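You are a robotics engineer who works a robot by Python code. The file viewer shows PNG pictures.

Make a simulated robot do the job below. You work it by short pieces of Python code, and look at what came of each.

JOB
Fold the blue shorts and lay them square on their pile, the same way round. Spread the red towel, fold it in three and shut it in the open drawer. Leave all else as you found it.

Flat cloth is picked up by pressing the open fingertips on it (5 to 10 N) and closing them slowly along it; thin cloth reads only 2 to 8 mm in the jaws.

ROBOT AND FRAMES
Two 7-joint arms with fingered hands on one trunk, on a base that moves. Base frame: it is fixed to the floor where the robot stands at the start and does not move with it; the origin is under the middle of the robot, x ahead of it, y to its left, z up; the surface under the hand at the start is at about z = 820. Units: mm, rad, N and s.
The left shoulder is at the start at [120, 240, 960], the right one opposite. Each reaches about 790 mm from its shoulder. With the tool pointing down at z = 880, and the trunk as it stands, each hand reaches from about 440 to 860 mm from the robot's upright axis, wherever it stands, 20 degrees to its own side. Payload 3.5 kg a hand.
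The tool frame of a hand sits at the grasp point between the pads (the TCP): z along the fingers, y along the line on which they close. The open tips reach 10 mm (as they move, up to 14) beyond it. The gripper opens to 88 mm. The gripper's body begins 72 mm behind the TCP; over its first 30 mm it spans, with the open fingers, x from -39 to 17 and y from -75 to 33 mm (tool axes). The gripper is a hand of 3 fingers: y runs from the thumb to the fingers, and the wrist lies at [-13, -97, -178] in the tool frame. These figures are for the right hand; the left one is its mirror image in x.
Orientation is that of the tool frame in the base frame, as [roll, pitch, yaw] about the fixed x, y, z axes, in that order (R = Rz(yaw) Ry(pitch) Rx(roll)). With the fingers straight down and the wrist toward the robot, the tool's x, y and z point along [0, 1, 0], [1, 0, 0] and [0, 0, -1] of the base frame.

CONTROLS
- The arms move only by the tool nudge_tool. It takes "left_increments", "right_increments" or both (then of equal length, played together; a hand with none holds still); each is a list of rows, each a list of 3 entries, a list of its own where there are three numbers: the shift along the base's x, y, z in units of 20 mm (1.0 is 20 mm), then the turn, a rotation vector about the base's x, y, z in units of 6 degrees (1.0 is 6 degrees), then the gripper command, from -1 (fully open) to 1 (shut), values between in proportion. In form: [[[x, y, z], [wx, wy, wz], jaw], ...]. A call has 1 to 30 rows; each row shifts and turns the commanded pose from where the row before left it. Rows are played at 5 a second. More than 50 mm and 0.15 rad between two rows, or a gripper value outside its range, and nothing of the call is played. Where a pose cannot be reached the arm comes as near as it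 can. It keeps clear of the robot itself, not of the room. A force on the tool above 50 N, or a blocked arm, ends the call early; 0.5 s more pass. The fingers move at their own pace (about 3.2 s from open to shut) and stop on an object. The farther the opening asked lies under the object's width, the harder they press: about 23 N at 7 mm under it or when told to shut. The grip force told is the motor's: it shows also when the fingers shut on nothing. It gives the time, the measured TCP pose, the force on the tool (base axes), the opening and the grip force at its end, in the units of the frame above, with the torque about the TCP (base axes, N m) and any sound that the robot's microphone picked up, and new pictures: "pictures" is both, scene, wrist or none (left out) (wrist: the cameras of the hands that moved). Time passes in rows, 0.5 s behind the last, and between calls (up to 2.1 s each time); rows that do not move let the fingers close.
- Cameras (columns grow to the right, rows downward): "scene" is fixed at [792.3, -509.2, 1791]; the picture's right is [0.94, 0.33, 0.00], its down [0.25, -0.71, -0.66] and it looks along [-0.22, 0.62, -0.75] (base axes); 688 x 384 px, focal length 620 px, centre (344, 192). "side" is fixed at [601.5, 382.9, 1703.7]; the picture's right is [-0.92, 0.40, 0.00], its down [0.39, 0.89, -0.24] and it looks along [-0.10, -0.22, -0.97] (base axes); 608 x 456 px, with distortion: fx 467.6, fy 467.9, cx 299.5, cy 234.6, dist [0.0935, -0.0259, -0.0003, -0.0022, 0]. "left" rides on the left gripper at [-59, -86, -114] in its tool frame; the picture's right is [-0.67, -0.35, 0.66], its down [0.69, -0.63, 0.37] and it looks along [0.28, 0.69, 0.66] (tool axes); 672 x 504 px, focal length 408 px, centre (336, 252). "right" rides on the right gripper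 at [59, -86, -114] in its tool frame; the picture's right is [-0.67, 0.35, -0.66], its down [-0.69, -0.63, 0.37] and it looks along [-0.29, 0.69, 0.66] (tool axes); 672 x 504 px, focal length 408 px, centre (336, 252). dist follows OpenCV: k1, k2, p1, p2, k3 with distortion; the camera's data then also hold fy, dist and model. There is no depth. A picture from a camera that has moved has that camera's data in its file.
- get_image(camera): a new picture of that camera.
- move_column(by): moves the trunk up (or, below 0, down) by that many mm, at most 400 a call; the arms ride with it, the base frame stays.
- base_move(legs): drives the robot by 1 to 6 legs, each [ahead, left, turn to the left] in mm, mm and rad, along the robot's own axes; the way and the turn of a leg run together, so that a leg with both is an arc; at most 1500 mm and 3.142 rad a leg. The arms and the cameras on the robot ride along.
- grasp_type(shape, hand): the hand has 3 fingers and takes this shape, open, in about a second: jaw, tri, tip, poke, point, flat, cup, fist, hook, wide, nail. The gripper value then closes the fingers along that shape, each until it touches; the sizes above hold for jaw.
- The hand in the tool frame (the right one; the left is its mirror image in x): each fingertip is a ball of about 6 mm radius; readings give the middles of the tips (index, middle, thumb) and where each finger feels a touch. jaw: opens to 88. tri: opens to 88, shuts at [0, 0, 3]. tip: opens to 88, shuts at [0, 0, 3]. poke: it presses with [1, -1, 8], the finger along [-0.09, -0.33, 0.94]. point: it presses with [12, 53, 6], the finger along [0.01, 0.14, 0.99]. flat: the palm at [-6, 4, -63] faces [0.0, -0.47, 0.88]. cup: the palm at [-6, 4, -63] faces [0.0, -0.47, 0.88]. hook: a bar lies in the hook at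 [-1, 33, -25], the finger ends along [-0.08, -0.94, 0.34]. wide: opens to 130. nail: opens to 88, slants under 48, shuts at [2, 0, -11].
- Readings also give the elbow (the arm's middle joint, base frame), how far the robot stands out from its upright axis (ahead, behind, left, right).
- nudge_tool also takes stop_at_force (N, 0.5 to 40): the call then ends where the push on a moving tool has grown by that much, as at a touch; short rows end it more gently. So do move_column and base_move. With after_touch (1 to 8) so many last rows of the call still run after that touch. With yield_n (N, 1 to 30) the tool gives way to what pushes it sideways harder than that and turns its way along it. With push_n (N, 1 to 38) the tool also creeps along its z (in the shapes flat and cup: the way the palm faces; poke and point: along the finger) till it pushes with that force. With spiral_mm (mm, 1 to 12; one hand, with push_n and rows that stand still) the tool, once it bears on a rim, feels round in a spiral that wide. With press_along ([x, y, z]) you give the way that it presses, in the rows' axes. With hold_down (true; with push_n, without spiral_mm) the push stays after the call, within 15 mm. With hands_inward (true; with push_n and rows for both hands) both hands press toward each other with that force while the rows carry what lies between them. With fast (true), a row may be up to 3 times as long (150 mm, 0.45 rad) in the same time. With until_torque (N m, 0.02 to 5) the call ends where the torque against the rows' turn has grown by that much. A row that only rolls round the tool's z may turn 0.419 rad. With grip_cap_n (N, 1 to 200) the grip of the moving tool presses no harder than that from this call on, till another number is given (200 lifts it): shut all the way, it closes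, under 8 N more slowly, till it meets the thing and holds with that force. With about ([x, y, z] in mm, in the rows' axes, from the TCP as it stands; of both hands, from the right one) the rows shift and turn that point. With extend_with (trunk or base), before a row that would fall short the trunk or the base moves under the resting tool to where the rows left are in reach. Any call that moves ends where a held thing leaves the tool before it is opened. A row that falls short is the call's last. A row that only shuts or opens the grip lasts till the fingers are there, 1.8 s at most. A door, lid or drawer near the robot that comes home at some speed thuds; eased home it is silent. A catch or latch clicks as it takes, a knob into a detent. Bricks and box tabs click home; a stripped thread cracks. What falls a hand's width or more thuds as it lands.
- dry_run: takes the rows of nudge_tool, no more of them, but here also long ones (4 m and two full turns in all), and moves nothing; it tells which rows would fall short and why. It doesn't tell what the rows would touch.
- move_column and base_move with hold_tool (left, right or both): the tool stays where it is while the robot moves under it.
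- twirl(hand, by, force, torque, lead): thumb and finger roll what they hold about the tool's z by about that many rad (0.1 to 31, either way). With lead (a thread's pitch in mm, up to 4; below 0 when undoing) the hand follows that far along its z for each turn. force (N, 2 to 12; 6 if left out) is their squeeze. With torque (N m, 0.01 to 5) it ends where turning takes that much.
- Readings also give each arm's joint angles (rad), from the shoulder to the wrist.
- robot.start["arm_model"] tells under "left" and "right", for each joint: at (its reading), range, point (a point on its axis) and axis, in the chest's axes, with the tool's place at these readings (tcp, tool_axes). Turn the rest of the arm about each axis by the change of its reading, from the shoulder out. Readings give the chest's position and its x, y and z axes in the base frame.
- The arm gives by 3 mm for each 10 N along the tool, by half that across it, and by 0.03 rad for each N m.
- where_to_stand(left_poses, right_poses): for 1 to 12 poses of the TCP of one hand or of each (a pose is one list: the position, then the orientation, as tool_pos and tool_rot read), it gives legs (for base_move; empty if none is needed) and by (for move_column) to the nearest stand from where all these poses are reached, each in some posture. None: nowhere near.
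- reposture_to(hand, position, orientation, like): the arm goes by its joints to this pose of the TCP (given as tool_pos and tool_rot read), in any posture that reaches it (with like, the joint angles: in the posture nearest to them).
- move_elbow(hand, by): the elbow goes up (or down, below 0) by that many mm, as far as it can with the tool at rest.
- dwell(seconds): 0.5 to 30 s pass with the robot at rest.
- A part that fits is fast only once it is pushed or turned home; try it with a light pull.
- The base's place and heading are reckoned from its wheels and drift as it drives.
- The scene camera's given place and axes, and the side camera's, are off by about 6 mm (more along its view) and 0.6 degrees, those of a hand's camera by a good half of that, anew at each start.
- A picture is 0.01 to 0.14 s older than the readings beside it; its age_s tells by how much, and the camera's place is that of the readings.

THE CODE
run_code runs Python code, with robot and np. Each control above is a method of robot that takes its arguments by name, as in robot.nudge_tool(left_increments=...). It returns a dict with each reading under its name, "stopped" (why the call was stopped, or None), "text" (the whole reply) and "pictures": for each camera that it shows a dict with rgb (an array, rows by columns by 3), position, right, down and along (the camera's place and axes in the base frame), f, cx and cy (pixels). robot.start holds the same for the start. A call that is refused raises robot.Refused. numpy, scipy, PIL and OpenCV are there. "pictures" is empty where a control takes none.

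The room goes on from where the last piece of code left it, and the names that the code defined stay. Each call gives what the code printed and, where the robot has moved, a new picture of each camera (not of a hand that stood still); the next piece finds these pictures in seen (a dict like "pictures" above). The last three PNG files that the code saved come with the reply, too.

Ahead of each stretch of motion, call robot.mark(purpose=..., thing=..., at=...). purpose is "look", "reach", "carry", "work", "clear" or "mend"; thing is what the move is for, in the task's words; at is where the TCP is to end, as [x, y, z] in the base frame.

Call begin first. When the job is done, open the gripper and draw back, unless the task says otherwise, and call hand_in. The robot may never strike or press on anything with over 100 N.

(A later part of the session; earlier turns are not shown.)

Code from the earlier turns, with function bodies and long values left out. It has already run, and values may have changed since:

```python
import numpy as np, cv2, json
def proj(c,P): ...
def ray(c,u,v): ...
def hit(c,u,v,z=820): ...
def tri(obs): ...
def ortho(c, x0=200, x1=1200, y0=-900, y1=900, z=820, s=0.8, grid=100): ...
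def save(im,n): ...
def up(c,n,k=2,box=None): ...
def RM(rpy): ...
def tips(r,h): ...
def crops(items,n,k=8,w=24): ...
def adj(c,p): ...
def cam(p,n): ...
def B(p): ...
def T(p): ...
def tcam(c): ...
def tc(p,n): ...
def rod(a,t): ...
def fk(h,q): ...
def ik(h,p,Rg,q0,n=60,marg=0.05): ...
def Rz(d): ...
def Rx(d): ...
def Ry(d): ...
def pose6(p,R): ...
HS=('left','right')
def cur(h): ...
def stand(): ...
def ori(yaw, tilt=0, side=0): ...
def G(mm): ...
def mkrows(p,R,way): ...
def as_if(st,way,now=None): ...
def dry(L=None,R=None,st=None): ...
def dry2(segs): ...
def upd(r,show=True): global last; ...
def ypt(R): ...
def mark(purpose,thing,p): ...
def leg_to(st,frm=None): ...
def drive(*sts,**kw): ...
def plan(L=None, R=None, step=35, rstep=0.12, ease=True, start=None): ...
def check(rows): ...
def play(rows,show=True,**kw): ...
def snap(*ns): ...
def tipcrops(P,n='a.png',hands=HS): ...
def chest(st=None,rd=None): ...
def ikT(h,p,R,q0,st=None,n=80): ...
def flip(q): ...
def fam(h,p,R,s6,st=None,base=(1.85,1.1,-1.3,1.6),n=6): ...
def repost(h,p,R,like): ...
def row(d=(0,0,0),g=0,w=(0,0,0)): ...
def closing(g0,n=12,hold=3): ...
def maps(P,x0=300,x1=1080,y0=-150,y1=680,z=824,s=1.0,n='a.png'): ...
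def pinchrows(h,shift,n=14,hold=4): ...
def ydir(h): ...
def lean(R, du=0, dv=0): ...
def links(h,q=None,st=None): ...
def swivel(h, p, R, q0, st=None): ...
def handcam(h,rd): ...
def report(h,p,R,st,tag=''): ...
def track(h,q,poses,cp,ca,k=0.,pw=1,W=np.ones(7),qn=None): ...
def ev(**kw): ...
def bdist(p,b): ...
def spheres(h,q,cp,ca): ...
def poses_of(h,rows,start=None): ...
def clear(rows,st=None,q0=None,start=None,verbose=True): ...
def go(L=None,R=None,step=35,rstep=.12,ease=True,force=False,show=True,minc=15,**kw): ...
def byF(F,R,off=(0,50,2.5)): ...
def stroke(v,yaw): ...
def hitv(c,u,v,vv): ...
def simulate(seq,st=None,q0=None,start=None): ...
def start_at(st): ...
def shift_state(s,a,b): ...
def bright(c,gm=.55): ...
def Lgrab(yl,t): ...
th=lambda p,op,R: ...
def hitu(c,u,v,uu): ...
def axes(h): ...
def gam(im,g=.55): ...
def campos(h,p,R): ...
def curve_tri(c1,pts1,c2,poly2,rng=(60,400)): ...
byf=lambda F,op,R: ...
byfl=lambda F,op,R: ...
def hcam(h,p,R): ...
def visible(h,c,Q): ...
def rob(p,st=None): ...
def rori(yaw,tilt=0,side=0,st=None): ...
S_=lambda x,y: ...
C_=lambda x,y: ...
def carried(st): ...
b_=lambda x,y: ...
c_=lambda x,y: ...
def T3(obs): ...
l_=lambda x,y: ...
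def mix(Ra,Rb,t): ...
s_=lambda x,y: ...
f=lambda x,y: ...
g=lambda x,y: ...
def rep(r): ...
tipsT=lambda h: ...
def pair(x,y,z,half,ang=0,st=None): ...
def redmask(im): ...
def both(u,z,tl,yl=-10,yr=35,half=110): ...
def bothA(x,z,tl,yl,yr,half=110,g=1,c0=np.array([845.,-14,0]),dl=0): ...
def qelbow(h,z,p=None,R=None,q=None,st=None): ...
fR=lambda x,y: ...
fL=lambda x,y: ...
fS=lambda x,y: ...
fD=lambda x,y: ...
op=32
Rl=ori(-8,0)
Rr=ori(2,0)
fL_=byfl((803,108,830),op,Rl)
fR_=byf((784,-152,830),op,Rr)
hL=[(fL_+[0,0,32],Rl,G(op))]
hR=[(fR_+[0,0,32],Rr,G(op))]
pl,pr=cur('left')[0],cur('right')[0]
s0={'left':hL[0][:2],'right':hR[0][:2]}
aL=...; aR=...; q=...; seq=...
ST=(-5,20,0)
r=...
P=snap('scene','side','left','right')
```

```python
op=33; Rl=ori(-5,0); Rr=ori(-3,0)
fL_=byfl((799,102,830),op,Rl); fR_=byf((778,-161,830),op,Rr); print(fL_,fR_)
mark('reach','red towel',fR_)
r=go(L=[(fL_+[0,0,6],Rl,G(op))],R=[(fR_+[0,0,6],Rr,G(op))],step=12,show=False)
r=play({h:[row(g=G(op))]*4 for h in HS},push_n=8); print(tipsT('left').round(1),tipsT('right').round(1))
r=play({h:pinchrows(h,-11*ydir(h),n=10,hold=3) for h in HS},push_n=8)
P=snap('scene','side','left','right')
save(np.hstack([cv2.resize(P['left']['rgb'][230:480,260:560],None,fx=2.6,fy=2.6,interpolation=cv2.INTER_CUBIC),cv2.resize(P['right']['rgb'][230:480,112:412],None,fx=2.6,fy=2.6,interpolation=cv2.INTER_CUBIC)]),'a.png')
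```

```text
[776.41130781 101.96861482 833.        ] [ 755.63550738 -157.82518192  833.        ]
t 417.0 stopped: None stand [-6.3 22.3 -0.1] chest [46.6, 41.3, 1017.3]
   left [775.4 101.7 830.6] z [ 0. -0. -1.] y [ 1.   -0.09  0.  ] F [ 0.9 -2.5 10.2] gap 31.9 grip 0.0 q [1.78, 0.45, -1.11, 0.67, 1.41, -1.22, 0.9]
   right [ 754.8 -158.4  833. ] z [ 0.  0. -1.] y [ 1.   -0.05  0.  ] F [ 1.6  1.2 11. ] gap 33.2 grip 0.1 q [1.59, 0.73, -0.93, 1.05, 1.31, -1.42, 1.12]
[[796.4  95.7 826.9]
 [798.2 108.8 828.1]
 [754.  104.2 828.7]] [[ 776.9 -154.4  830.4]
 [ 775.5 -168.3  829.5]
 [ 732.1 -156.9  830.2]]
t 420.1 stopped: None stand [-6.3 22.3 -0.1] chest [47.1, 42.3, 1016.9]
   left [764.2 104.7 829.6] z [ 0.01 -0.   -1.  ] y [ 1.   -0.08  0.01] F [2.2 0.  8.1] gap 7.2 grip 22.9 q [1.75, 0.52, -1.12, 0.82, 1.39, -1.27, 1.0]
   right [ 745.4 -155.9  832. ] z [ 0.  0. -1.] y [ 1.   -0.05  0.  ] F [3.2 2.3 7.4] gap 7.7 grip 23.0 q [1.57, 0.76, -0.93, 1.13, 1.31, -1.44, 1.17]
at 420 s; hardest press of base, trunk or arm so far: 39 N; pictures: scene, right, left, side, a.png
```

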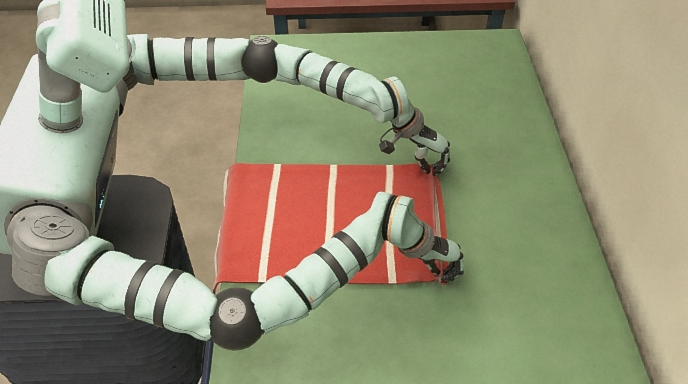

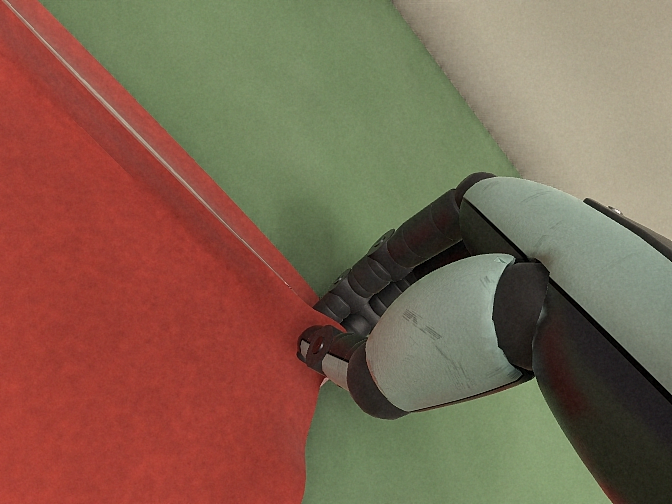

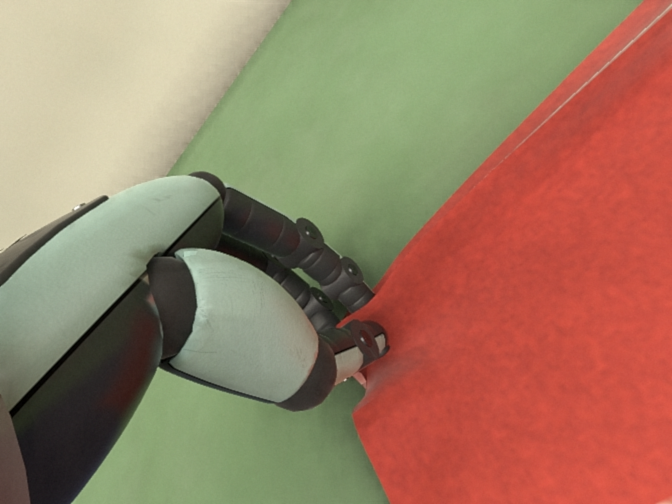

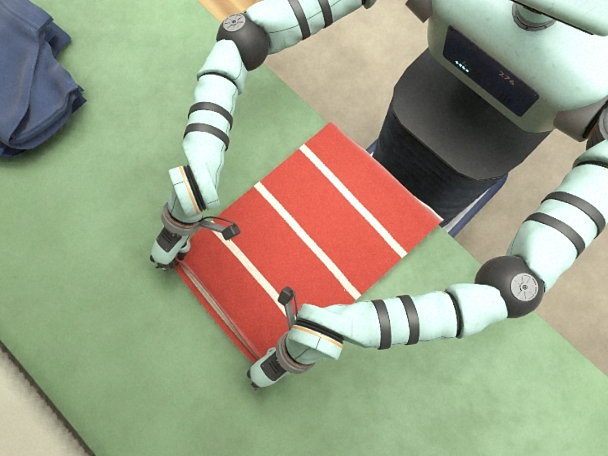

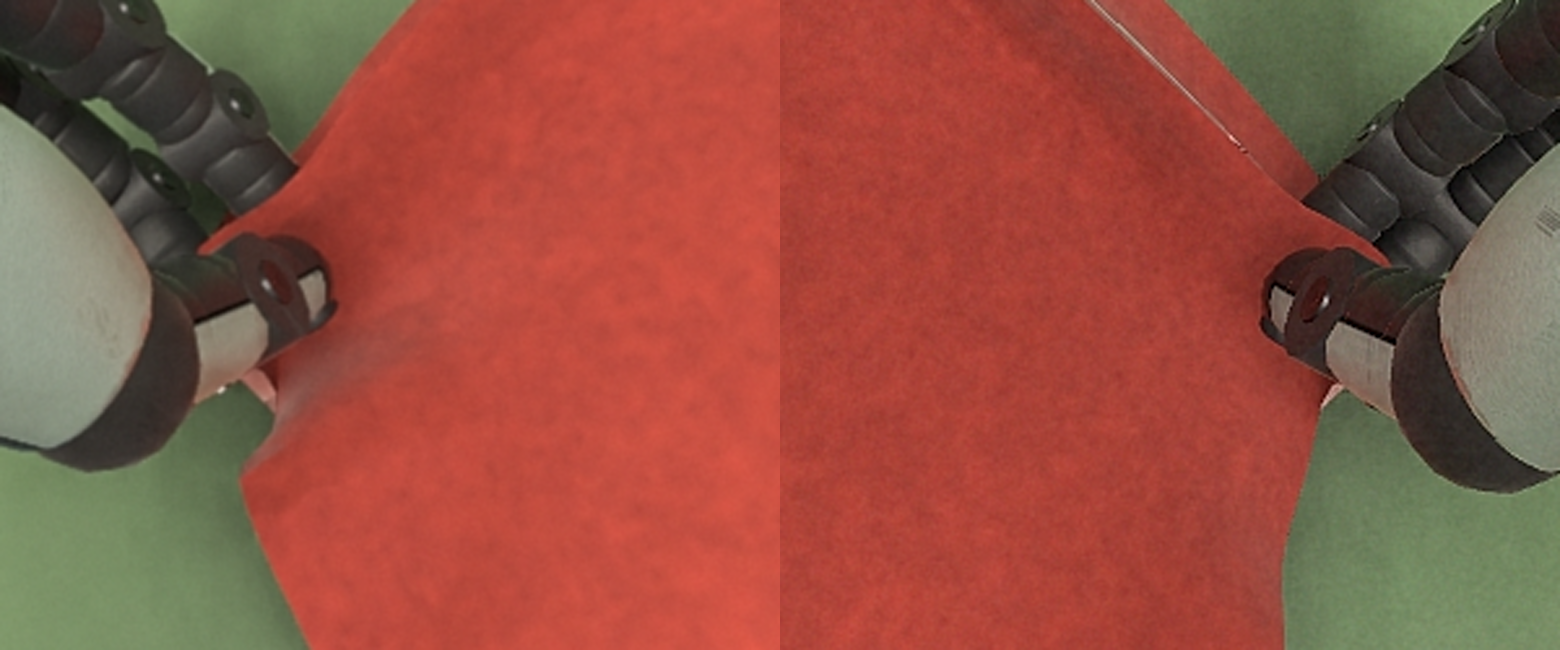

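```python
def stripes(P,vs,u0=300,u1=880,z=824,cams=('scene','side')):
    out={}
    for cn in cams:
        im=ortho(tc(P,cn),u0,u1,-200,200,z,2,0).astype(int)
        for v in vs:
            col=im[:,int((200-v)*2)-2:int((200-v)*2)+3].mean(1); white=(col[:,1]>165)&(col[:,0]>col[:,1]-5)&(col[:,0]>205); red=(col[:,0]-col[:,1]>45)
            u=u1-np.arange(len(col))/2; segs=[]; i=0
            while i<len(u):
                if white[i]:
                    j=i
                    while j<len(u) and white[j]: j+=1
                    if j-i>8: segs.append(round(float((u[i]+u[j-1])/2),1))
                    i=j
                else: i+=1
            cl=u[red|white]
            print(cn,v,'stripes',segs,'cloth',cl.max() if len(cl) else None,cl.min() if len(cl) else None)
stripes(P,(120,0,-110)); maps(P,280,860,-220,220,824,1.5)
```

```text
scene 120 stripes [674.2, 554.5, 433.8, 328.5] cloth 763.0 326.5
scene 0 stripes [668.5, 597.2, 546.0, 425.5] cloth 774.0 331.5
scene -110 stripes [657.5, 419.0] cloth 763.0 330.0
side 120 stripes [667.0, 607.0, 553.5, 432.8, 332.0] cloth 671.0 330.0
side 0 stripes [662.0, 545.5, 424.8] cloth 774.0 332.5
side -110 stripes [661.8, 539.0, 418.5] cloth 765.5 336.5
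at 420 s; hardest press of base, trunk or arm so far: 39 N; pictures: a.png
```

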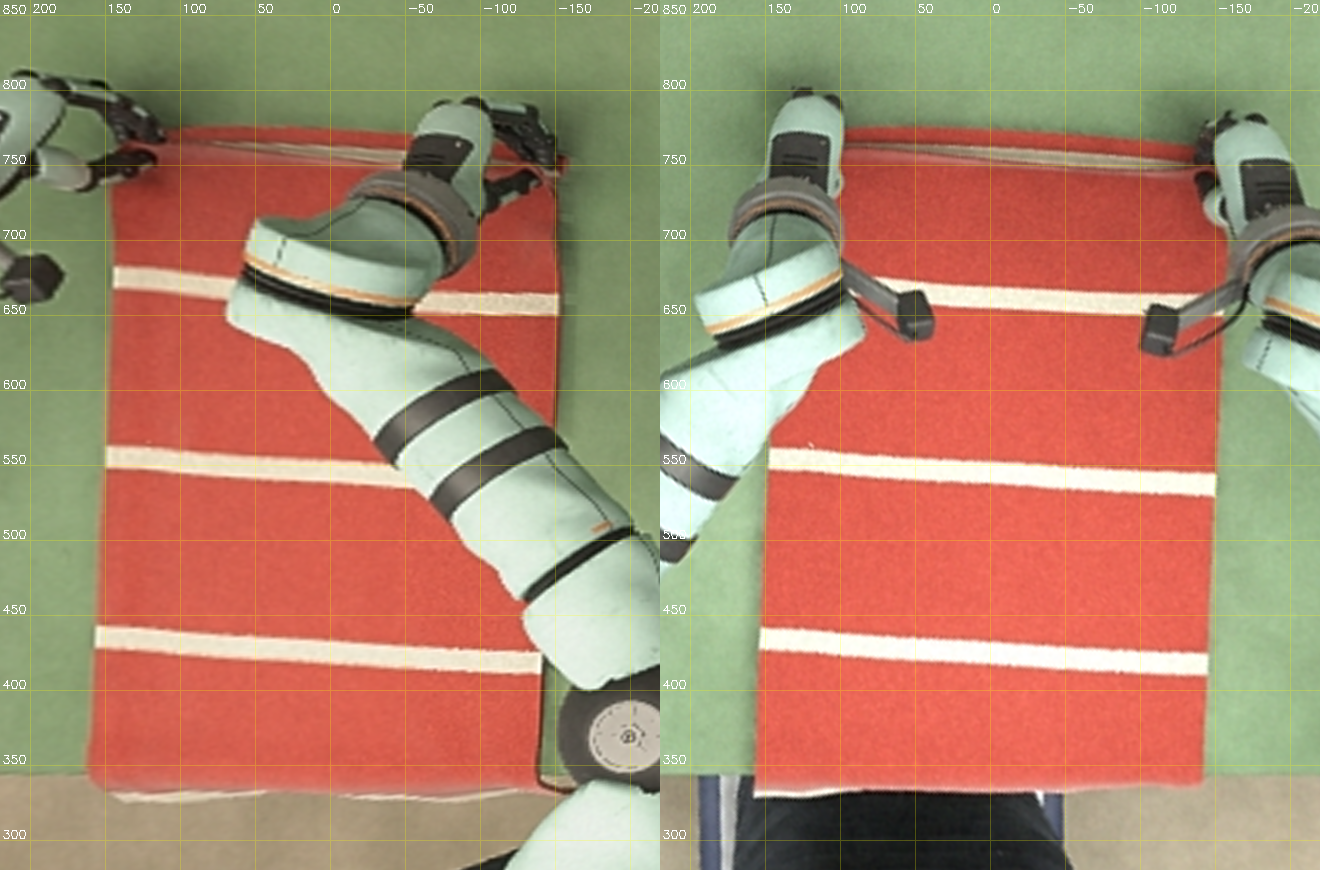

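```python
WL=[((768,105,840),ori(-5,3),1),((792,117,840),ori(-5,12),1)]; WR=[((750,-155,841),ori(-3,3),1),((790,-144,841),ori(0,12),1)]
mark('work','red towel',WR[-1][0])
r=go(L=WL,R=WR,step=9)
P=snap('scene','side','left','right')
stripes(P,(120,0,-110)); maps(P,280,860,-220,220,824,1.5)
```

```text
t 422.2 stopped: None stand [-6.3 22.3 -0.1] chest [49.1, 42.5, 1016.7]
   left [792.5 115.1 835.7] z [ 0.2  -0.01 -0.98] y [ 0.98 -0.09  0.2 ] F [-1.8 -0.4 -2.3] gap 1.6 grip 23.1 q [1.71, 0.58, -1.14, 0.92, 1.15, -1.06, 1.07]
   right [ 789.5 -145.4  836.5] z [ 0.2  -0.01 -0.98] y [0.98 0.   0.2 ] F [ 0.9  0.8 -1.8] gap 6.8 grip 23.2 q [1.57, 0.71, -0.94, 1.04, 1.08, -1.18, 1.07]
scene 120 stripes [691.8, 573.8, 453.5, 333.2] cloth 805.0 326.0
scene 0 stripes [674.5, 618.0, 571.5, 451.2, 332.0] cloth 809.0 325.0
scene -110 stripes [690.5, 486.5, 453.2, 333.5] cloth 796.5 327.0
side 120 stripes [573.2, 452.5, 332.0] cloth 662.0 325.0
side 0 stripes [690.0, 570.5, 450.8, 331.2] cloth 809.0 324.5
side -110 stripes [693.5, 572.5, 452.5, 332.5] cloth 807.0 326.0
at 422 s; hardest press of base, trunk or arm so far: 39 N; pictures: scene, right, left, side, a.png
```

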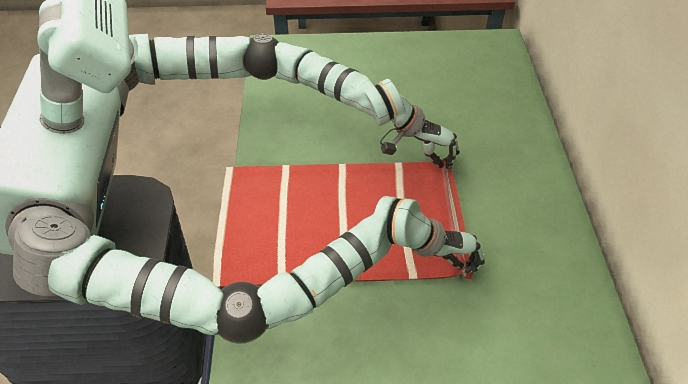

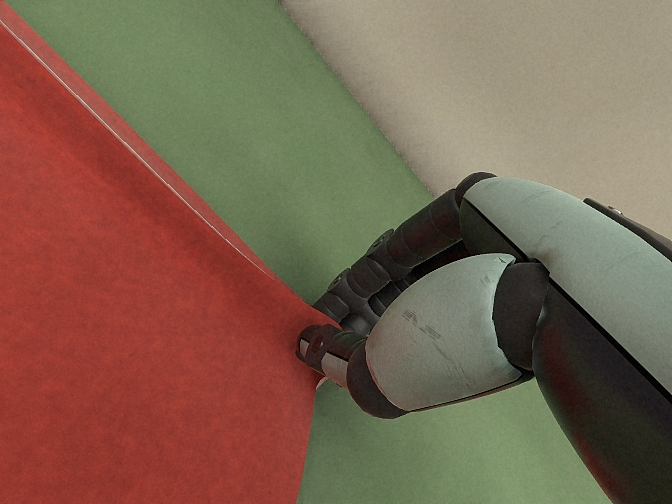

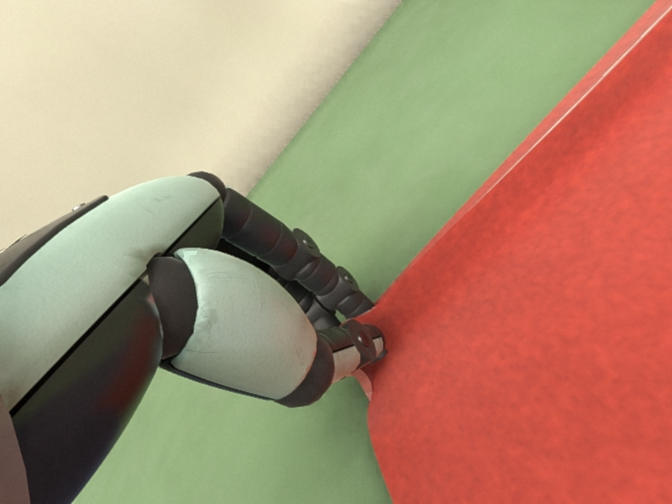

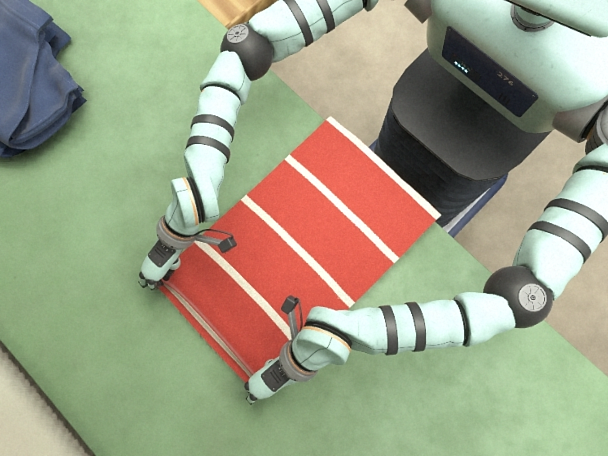

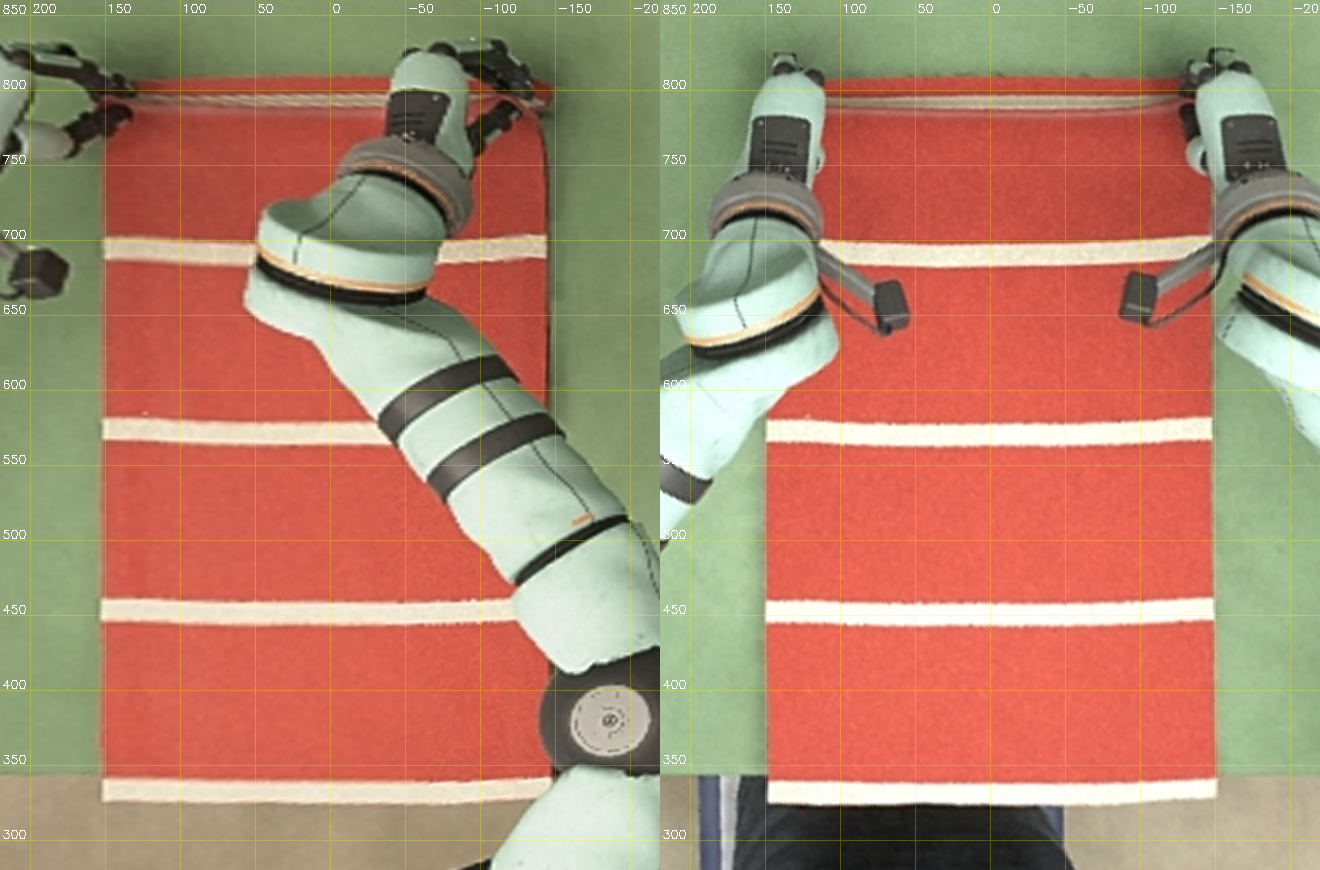

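```python
WL=[((768,116,880),ori(-5,12),1),((690,117,938),ori(-6,8),1),((622,118,895),ori(-6,3),1),((590,119,850),ori(-6,0),1)]
WR=[((765,-145,880),ori(0,12),1),((686,-144,938),ori(3,8),1),((618,-143,895),ori(4,3),1),((586,-142,850),ori(4,0),1)]
mark('work','red towel',WR[-1][0])
r=go(L=WL,R=WR,step=17)
P=snap('scene','side','left','right')
stripes(P,(120,0,-110)); maps(P,280,760,-220,220,828,1.7)
```

```text
t 427.0 stopped: None stand [-6.3 22.3 -0.1] chest [48.8, 42.4, 1016.2]
   left [589.4 119.1 849.8] z [ 0. -0. -1.] y [ 0.99 -0.1   0.  ] F [-0.7 -0.5 -2.4] gap 0.0 grip 22.3 q [1.67, 0.98, -1.18, 1.9, 1.46, -1.62, 1.73]
   right [ 587.  -142.1  849.7] z [ 0. -0. -1.] y [1.   0.07 0.  ] F [2.2 2.  0.7] gap 3.5 grip 22.8 q [1.45, 1.12, -0.93, 1.98, 1.47, -1.69, 1.62]
scene 120 stripes [662.0, 453.5, 333.8] cloth 673.0 326.5
scene 0 stripes [666.2, 332.2] cloth 671.5 325.5
scene -110 stripes [664.0, 333.8] cloth 674.5 327.0
side 120 stripes [659.2, 409.0, 373.5, 332.2] cloth 673.5 325.0
side 0 stripes [664.5, 581.0, 567.2, 451.0, 331.5] cloth 671.0 325.0
side -110 stripes [662.8, 332.8] cloth 674.5 326.0
at 427 s; hardest press of base, trunk or arm so far: 39 N; pictures: scene, right, left, side, a.png
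```

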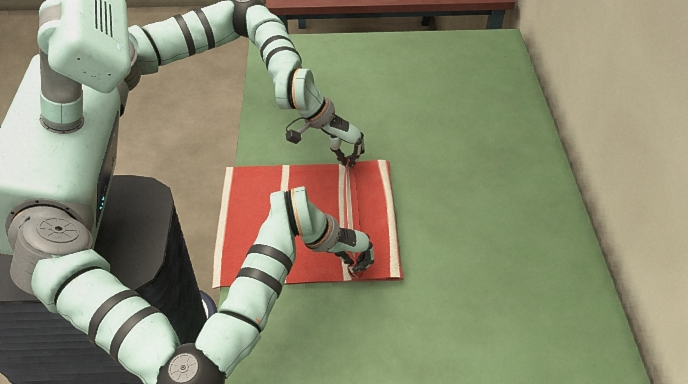

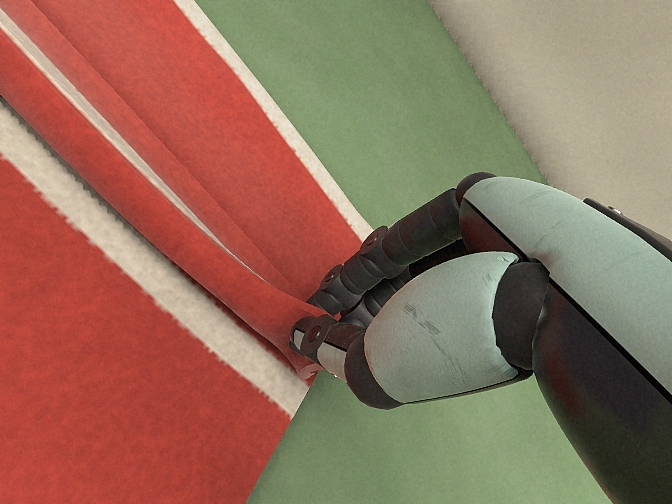

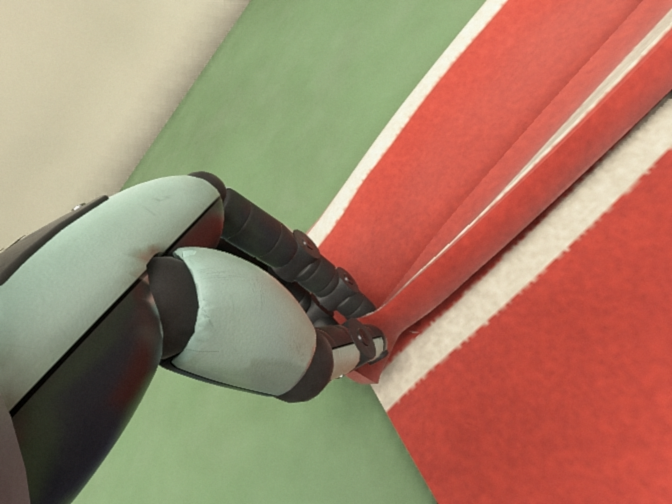

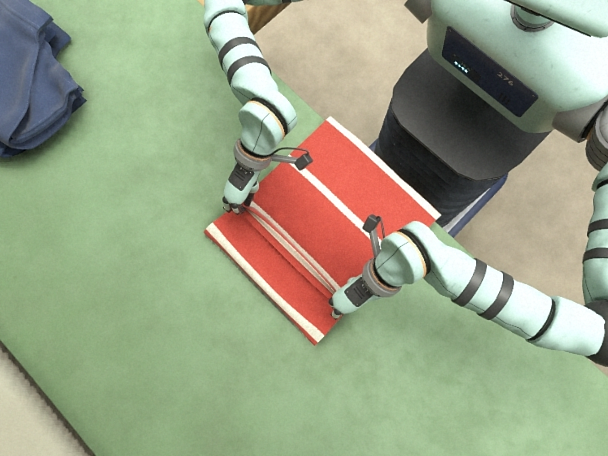

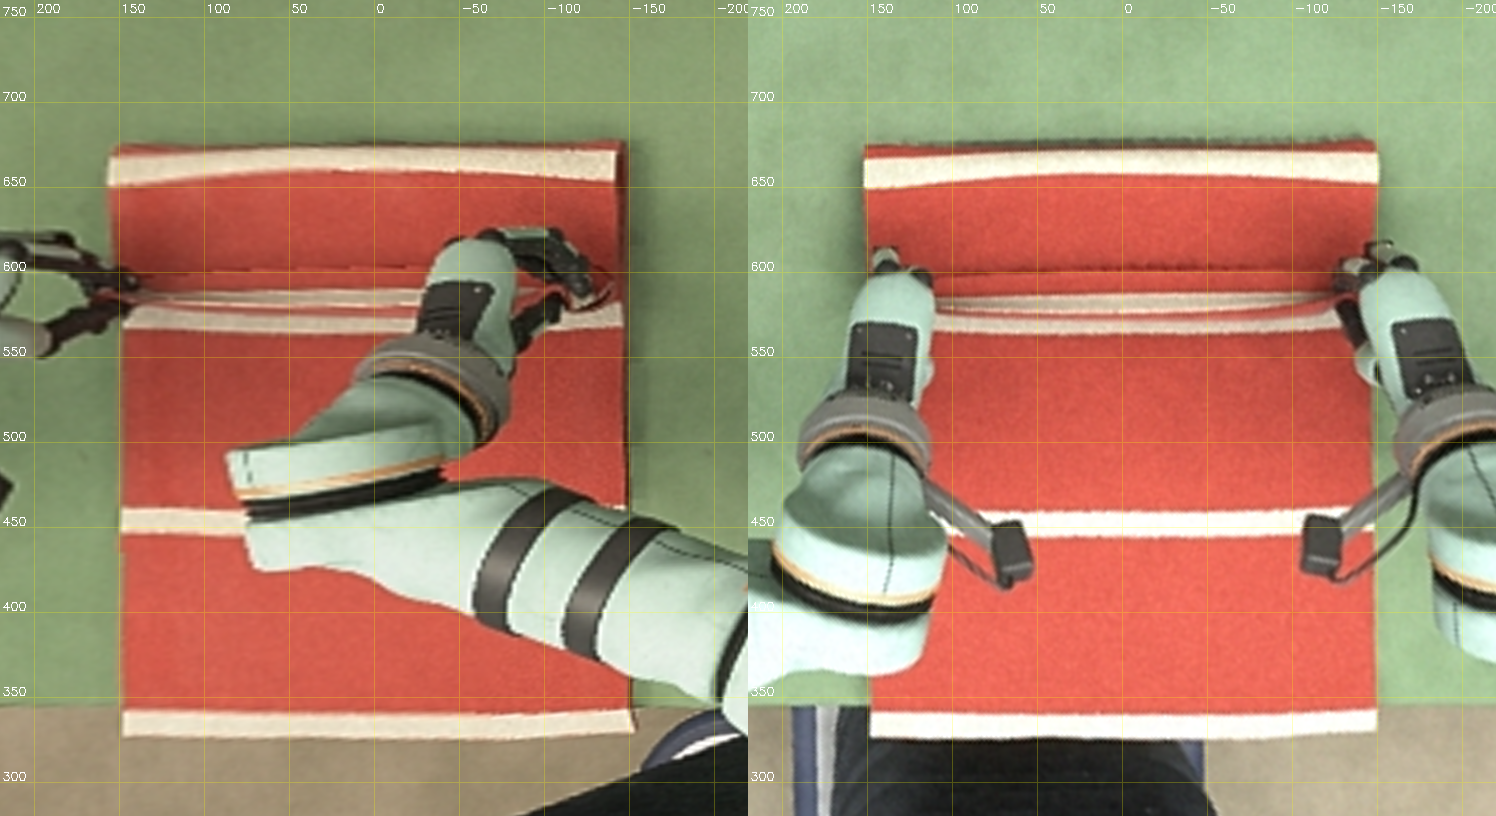

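```python
mark('work','red towel',(540,-142,843))
g=G(36); n=8
rows={'left':[row((-18/n,0,-9/n),x) for x in np.linspace(1,g,n+1)[1:]]+[row((0,0,0),g)]+[row((-6,0,0),g)]*5,
      'right':[row((-18/n,0,-7/n),x) for x in np.linspace(1,g,n+1)[1:]]+[row((0,0,0),g)]+[row((-6,0,0),g)]*5}
r=play(rows)
P=snap('scene','side','left','right'); print(tipsT('left').round(),tipsT('right').round())
stripes(P,(120,0,-110)); maps(P,280,760,-220,220,828,1.7)
```

```text
t 430.3 stopped: None stand [-6.3 22.3 -0.1] chest [48.8, 42.4, 1016.2]
   left [541.4 120.2 840.8] z [ 0. -0. -1.] y [ 0.99 -0.1   0.  ] F [-0.6 -1.  -0.5] gap 36.3 grip 0.0 q [1.66, 1.04, -1.2, 2.1, 1.46, -1.7, 1.9]
   right [ 539.3 -142.8  842.4] z [ 0.01 -0.   -1.  ] y [1.   0.06 0.01] F [ 2.3  1.  -0.1] gap 36.1 grip 0.1 q [1.41, 1.19, -0.95, 2.18, 1.47, -1.74, 1.77]
[[564. 112. 837.]
 [566. 127. 838.]
 [517. 123. 838.]] [[ 563. -136.  839.]
 [ 564. -151.  839.]
 [ 514. -144.  840.]]
scene 120 stripes [636.8, 446.2, 329.5] cloth 649.5 322.5
scene 0 stripes [643.2, 558.0, 329.0] cloth 649.5 323.0
scene -110 stripes [636.0, 447.2, 331.2] cloth 648.5 325.0
side 120 stripes [633.8, 343.5] cloth 649.0 321.5
side 0 stripes [641.5, 554.8, 443.5, 329.0] cloth 651.5 323.5
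side -110 stripes [634.5, 446.5, 330.8] cloth 648.0 325.0
at 430 s; hardest press of base, trunk or arm so far: 39 N; pictures: scene, right, left, side, a.png
```

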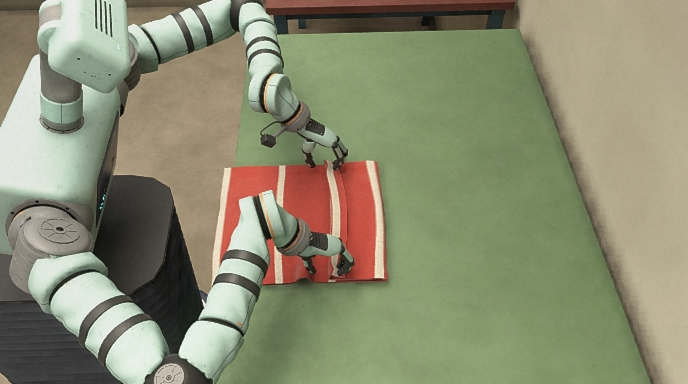

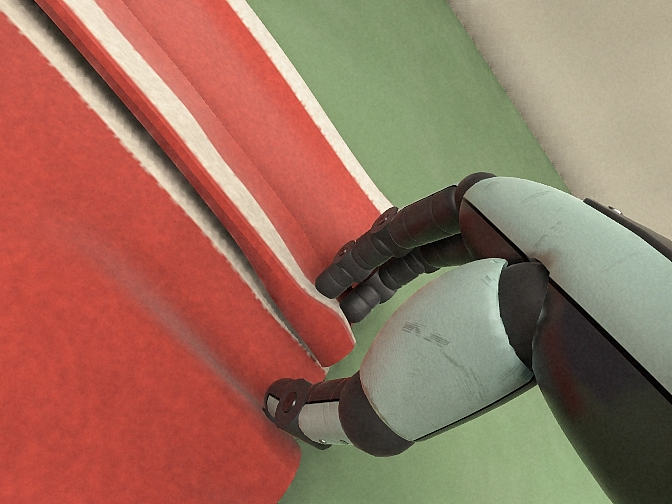

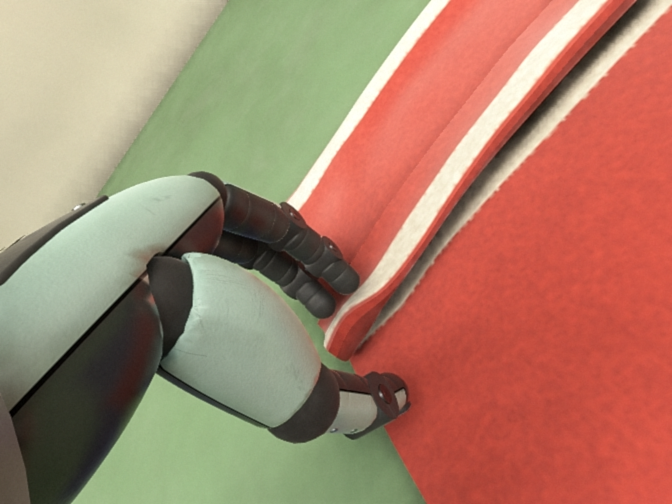

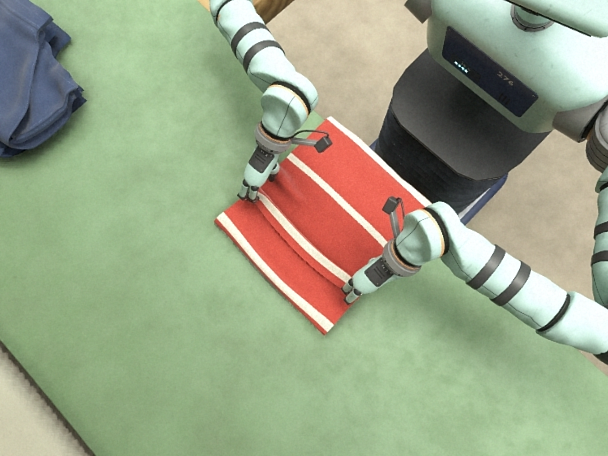

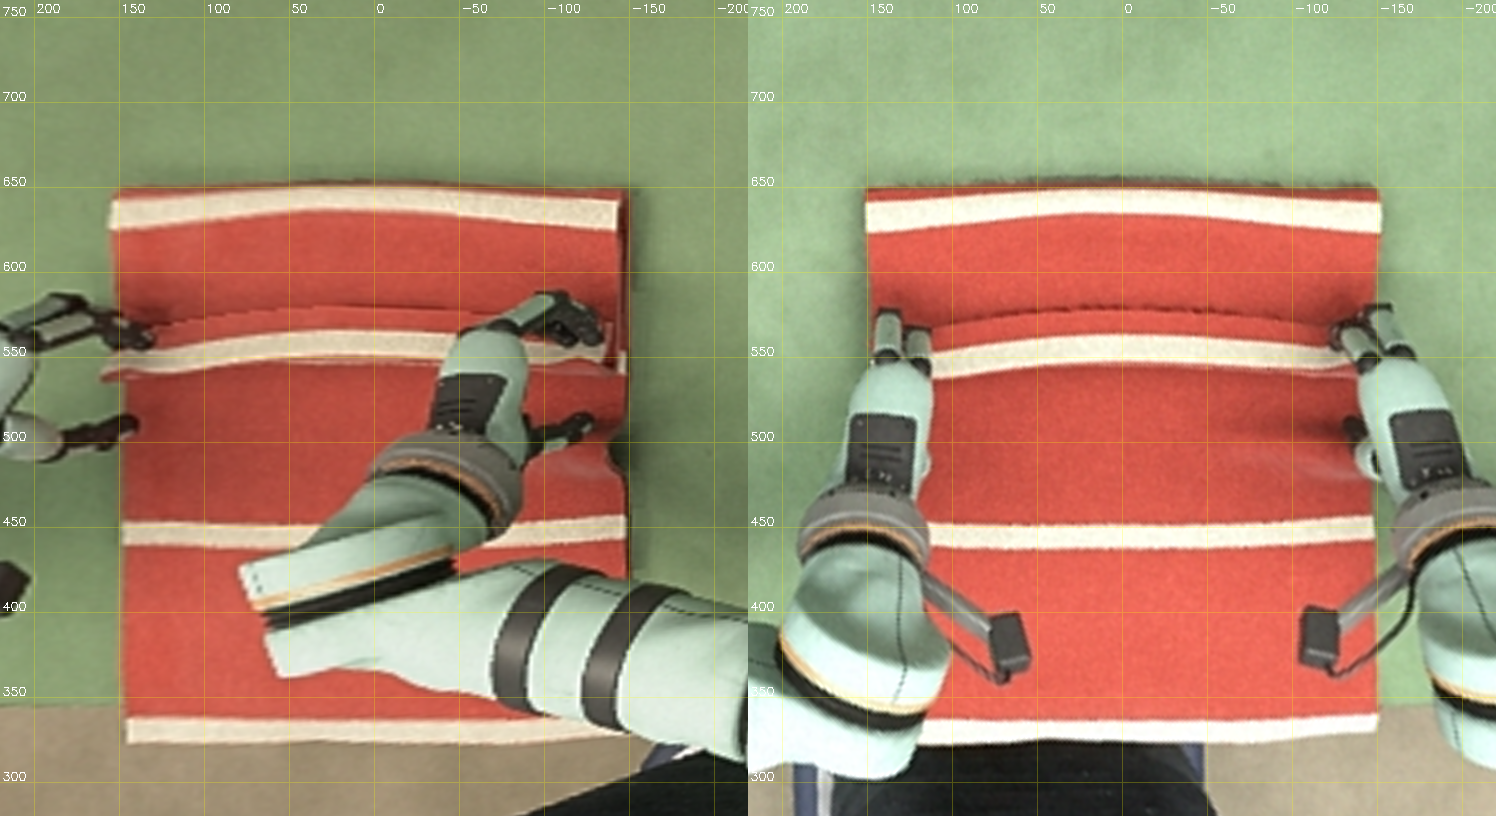

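```python
op=38; Rl=ori(-3,-22); Rr=ori(3,-22)
cL=byfl((668,116,826),op,Rl); cR=byf((664,-144,826),op,Rr); print(cL,cR)
pl,pr=cur('left')[0],cur('right')[0]
WL=[(pl+[4,0,26],cur('left')[1],G(op)),(cL+[-30,0,42],mix(cur('left')[1],Rl,.7),G(op)),(cL+[0,0,26],Rl,G(op))]
WR=[(pr+[4,0,26],cur('right')[1],G(op)),(cR+[-30,0,42],mix(cur('right')[1],Rr,.7),G(op)),(cR+[0,0,26],Rr,G(op))]
simulate([('toCrease',WL,WR)])
mark('reach','red towel',cR)
r=go(L=WL,R=WR,step=20,rstep=.08)
P=snap('scene','side','left','right'); print(tipsT('left').round(),tipsT('right').round())
stripes(P,(120,0,-110)); maps(P,280,760,-220,220,828,1.7)
save(np.hstack([ortho(tc(P,'left'),540,700,20,180,828,5,20),ortho(tc(P,'right'),540,700,-210,-50,828,5,20)]),'b.png')
```

```text
[645.86977818 115.15705109 838.1467164 ] [ 641.86977818 -143.15705109  838.1467164 ]
toCrease
  clr left (120, 'cuff', 'table', 0) elbow end [ 416.  325. 1036.] q [1.83, 0.72, -1.19, 1.19, 1.95, -1.8, 1.37] margin 0.42 err 0
  clr right (122, 'cuff', 'table', 0) elbow end [ 400. -335. 1013.] q [1.68, 0.87, -1.0, 1.3, 1.92, -1.9, 1.32] margin 0.35 err 0
t 432.5 stopped: None stand [-6.3 22.3 -0.1] chest [49.4, 42.5, 1016.2]
   left [646.3 113.9 863.6] z [-0.38  0.02 -0.92] y [ 0.92 -0.05 -0.38] F [-0.6 -1.3 -2.4] gap 36.0 grip 0.1 q [1.82, 0.72, -1.18, 1.19, 1.96, -1.81, 1.37]
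   right [ 641.7 -142.2  863.3] z [-0.38 -0.01 -0.92] y [ 0.92  0.06 -0.38] F [ 0.   2.9 -1.7] gap 37.5 grip 0.0 q [1.67, 0.88, -1.0, 1.31, 1.93, -1.9, 1.32]
[[668. 108. 851.]
 [669. 122. 851.]
 [622. 115. 870.]] [[ 662. -136.  851.]
 [ 665. -150.  851.]
 [ 618. -144.  870.]]
scene 120 stripes [543.0, 445.8, 329.5] cloth 677.0 322.5
scene 0 stripes [444.0, 329.0] cloth 520.0 323.0
scene -110 stripes [632.0, 428.5, 331.2] cloth 647.0 325.0
side 120 stripes [609.8, 536.5, 444.8, 328.2] cloth 614.0 321.5
side 0 stripes [642.5, 548.8, 443.5, 329.0] cloth 649.0 323.5
side -110 stripes [635.8, 547.0, 446.5, 330.8] cloth 647.5 325.0
at 433 s; hardest press of base, trunk or arm so far: 39 N; pictures: scene, right, left, side, a.png, b.png
```

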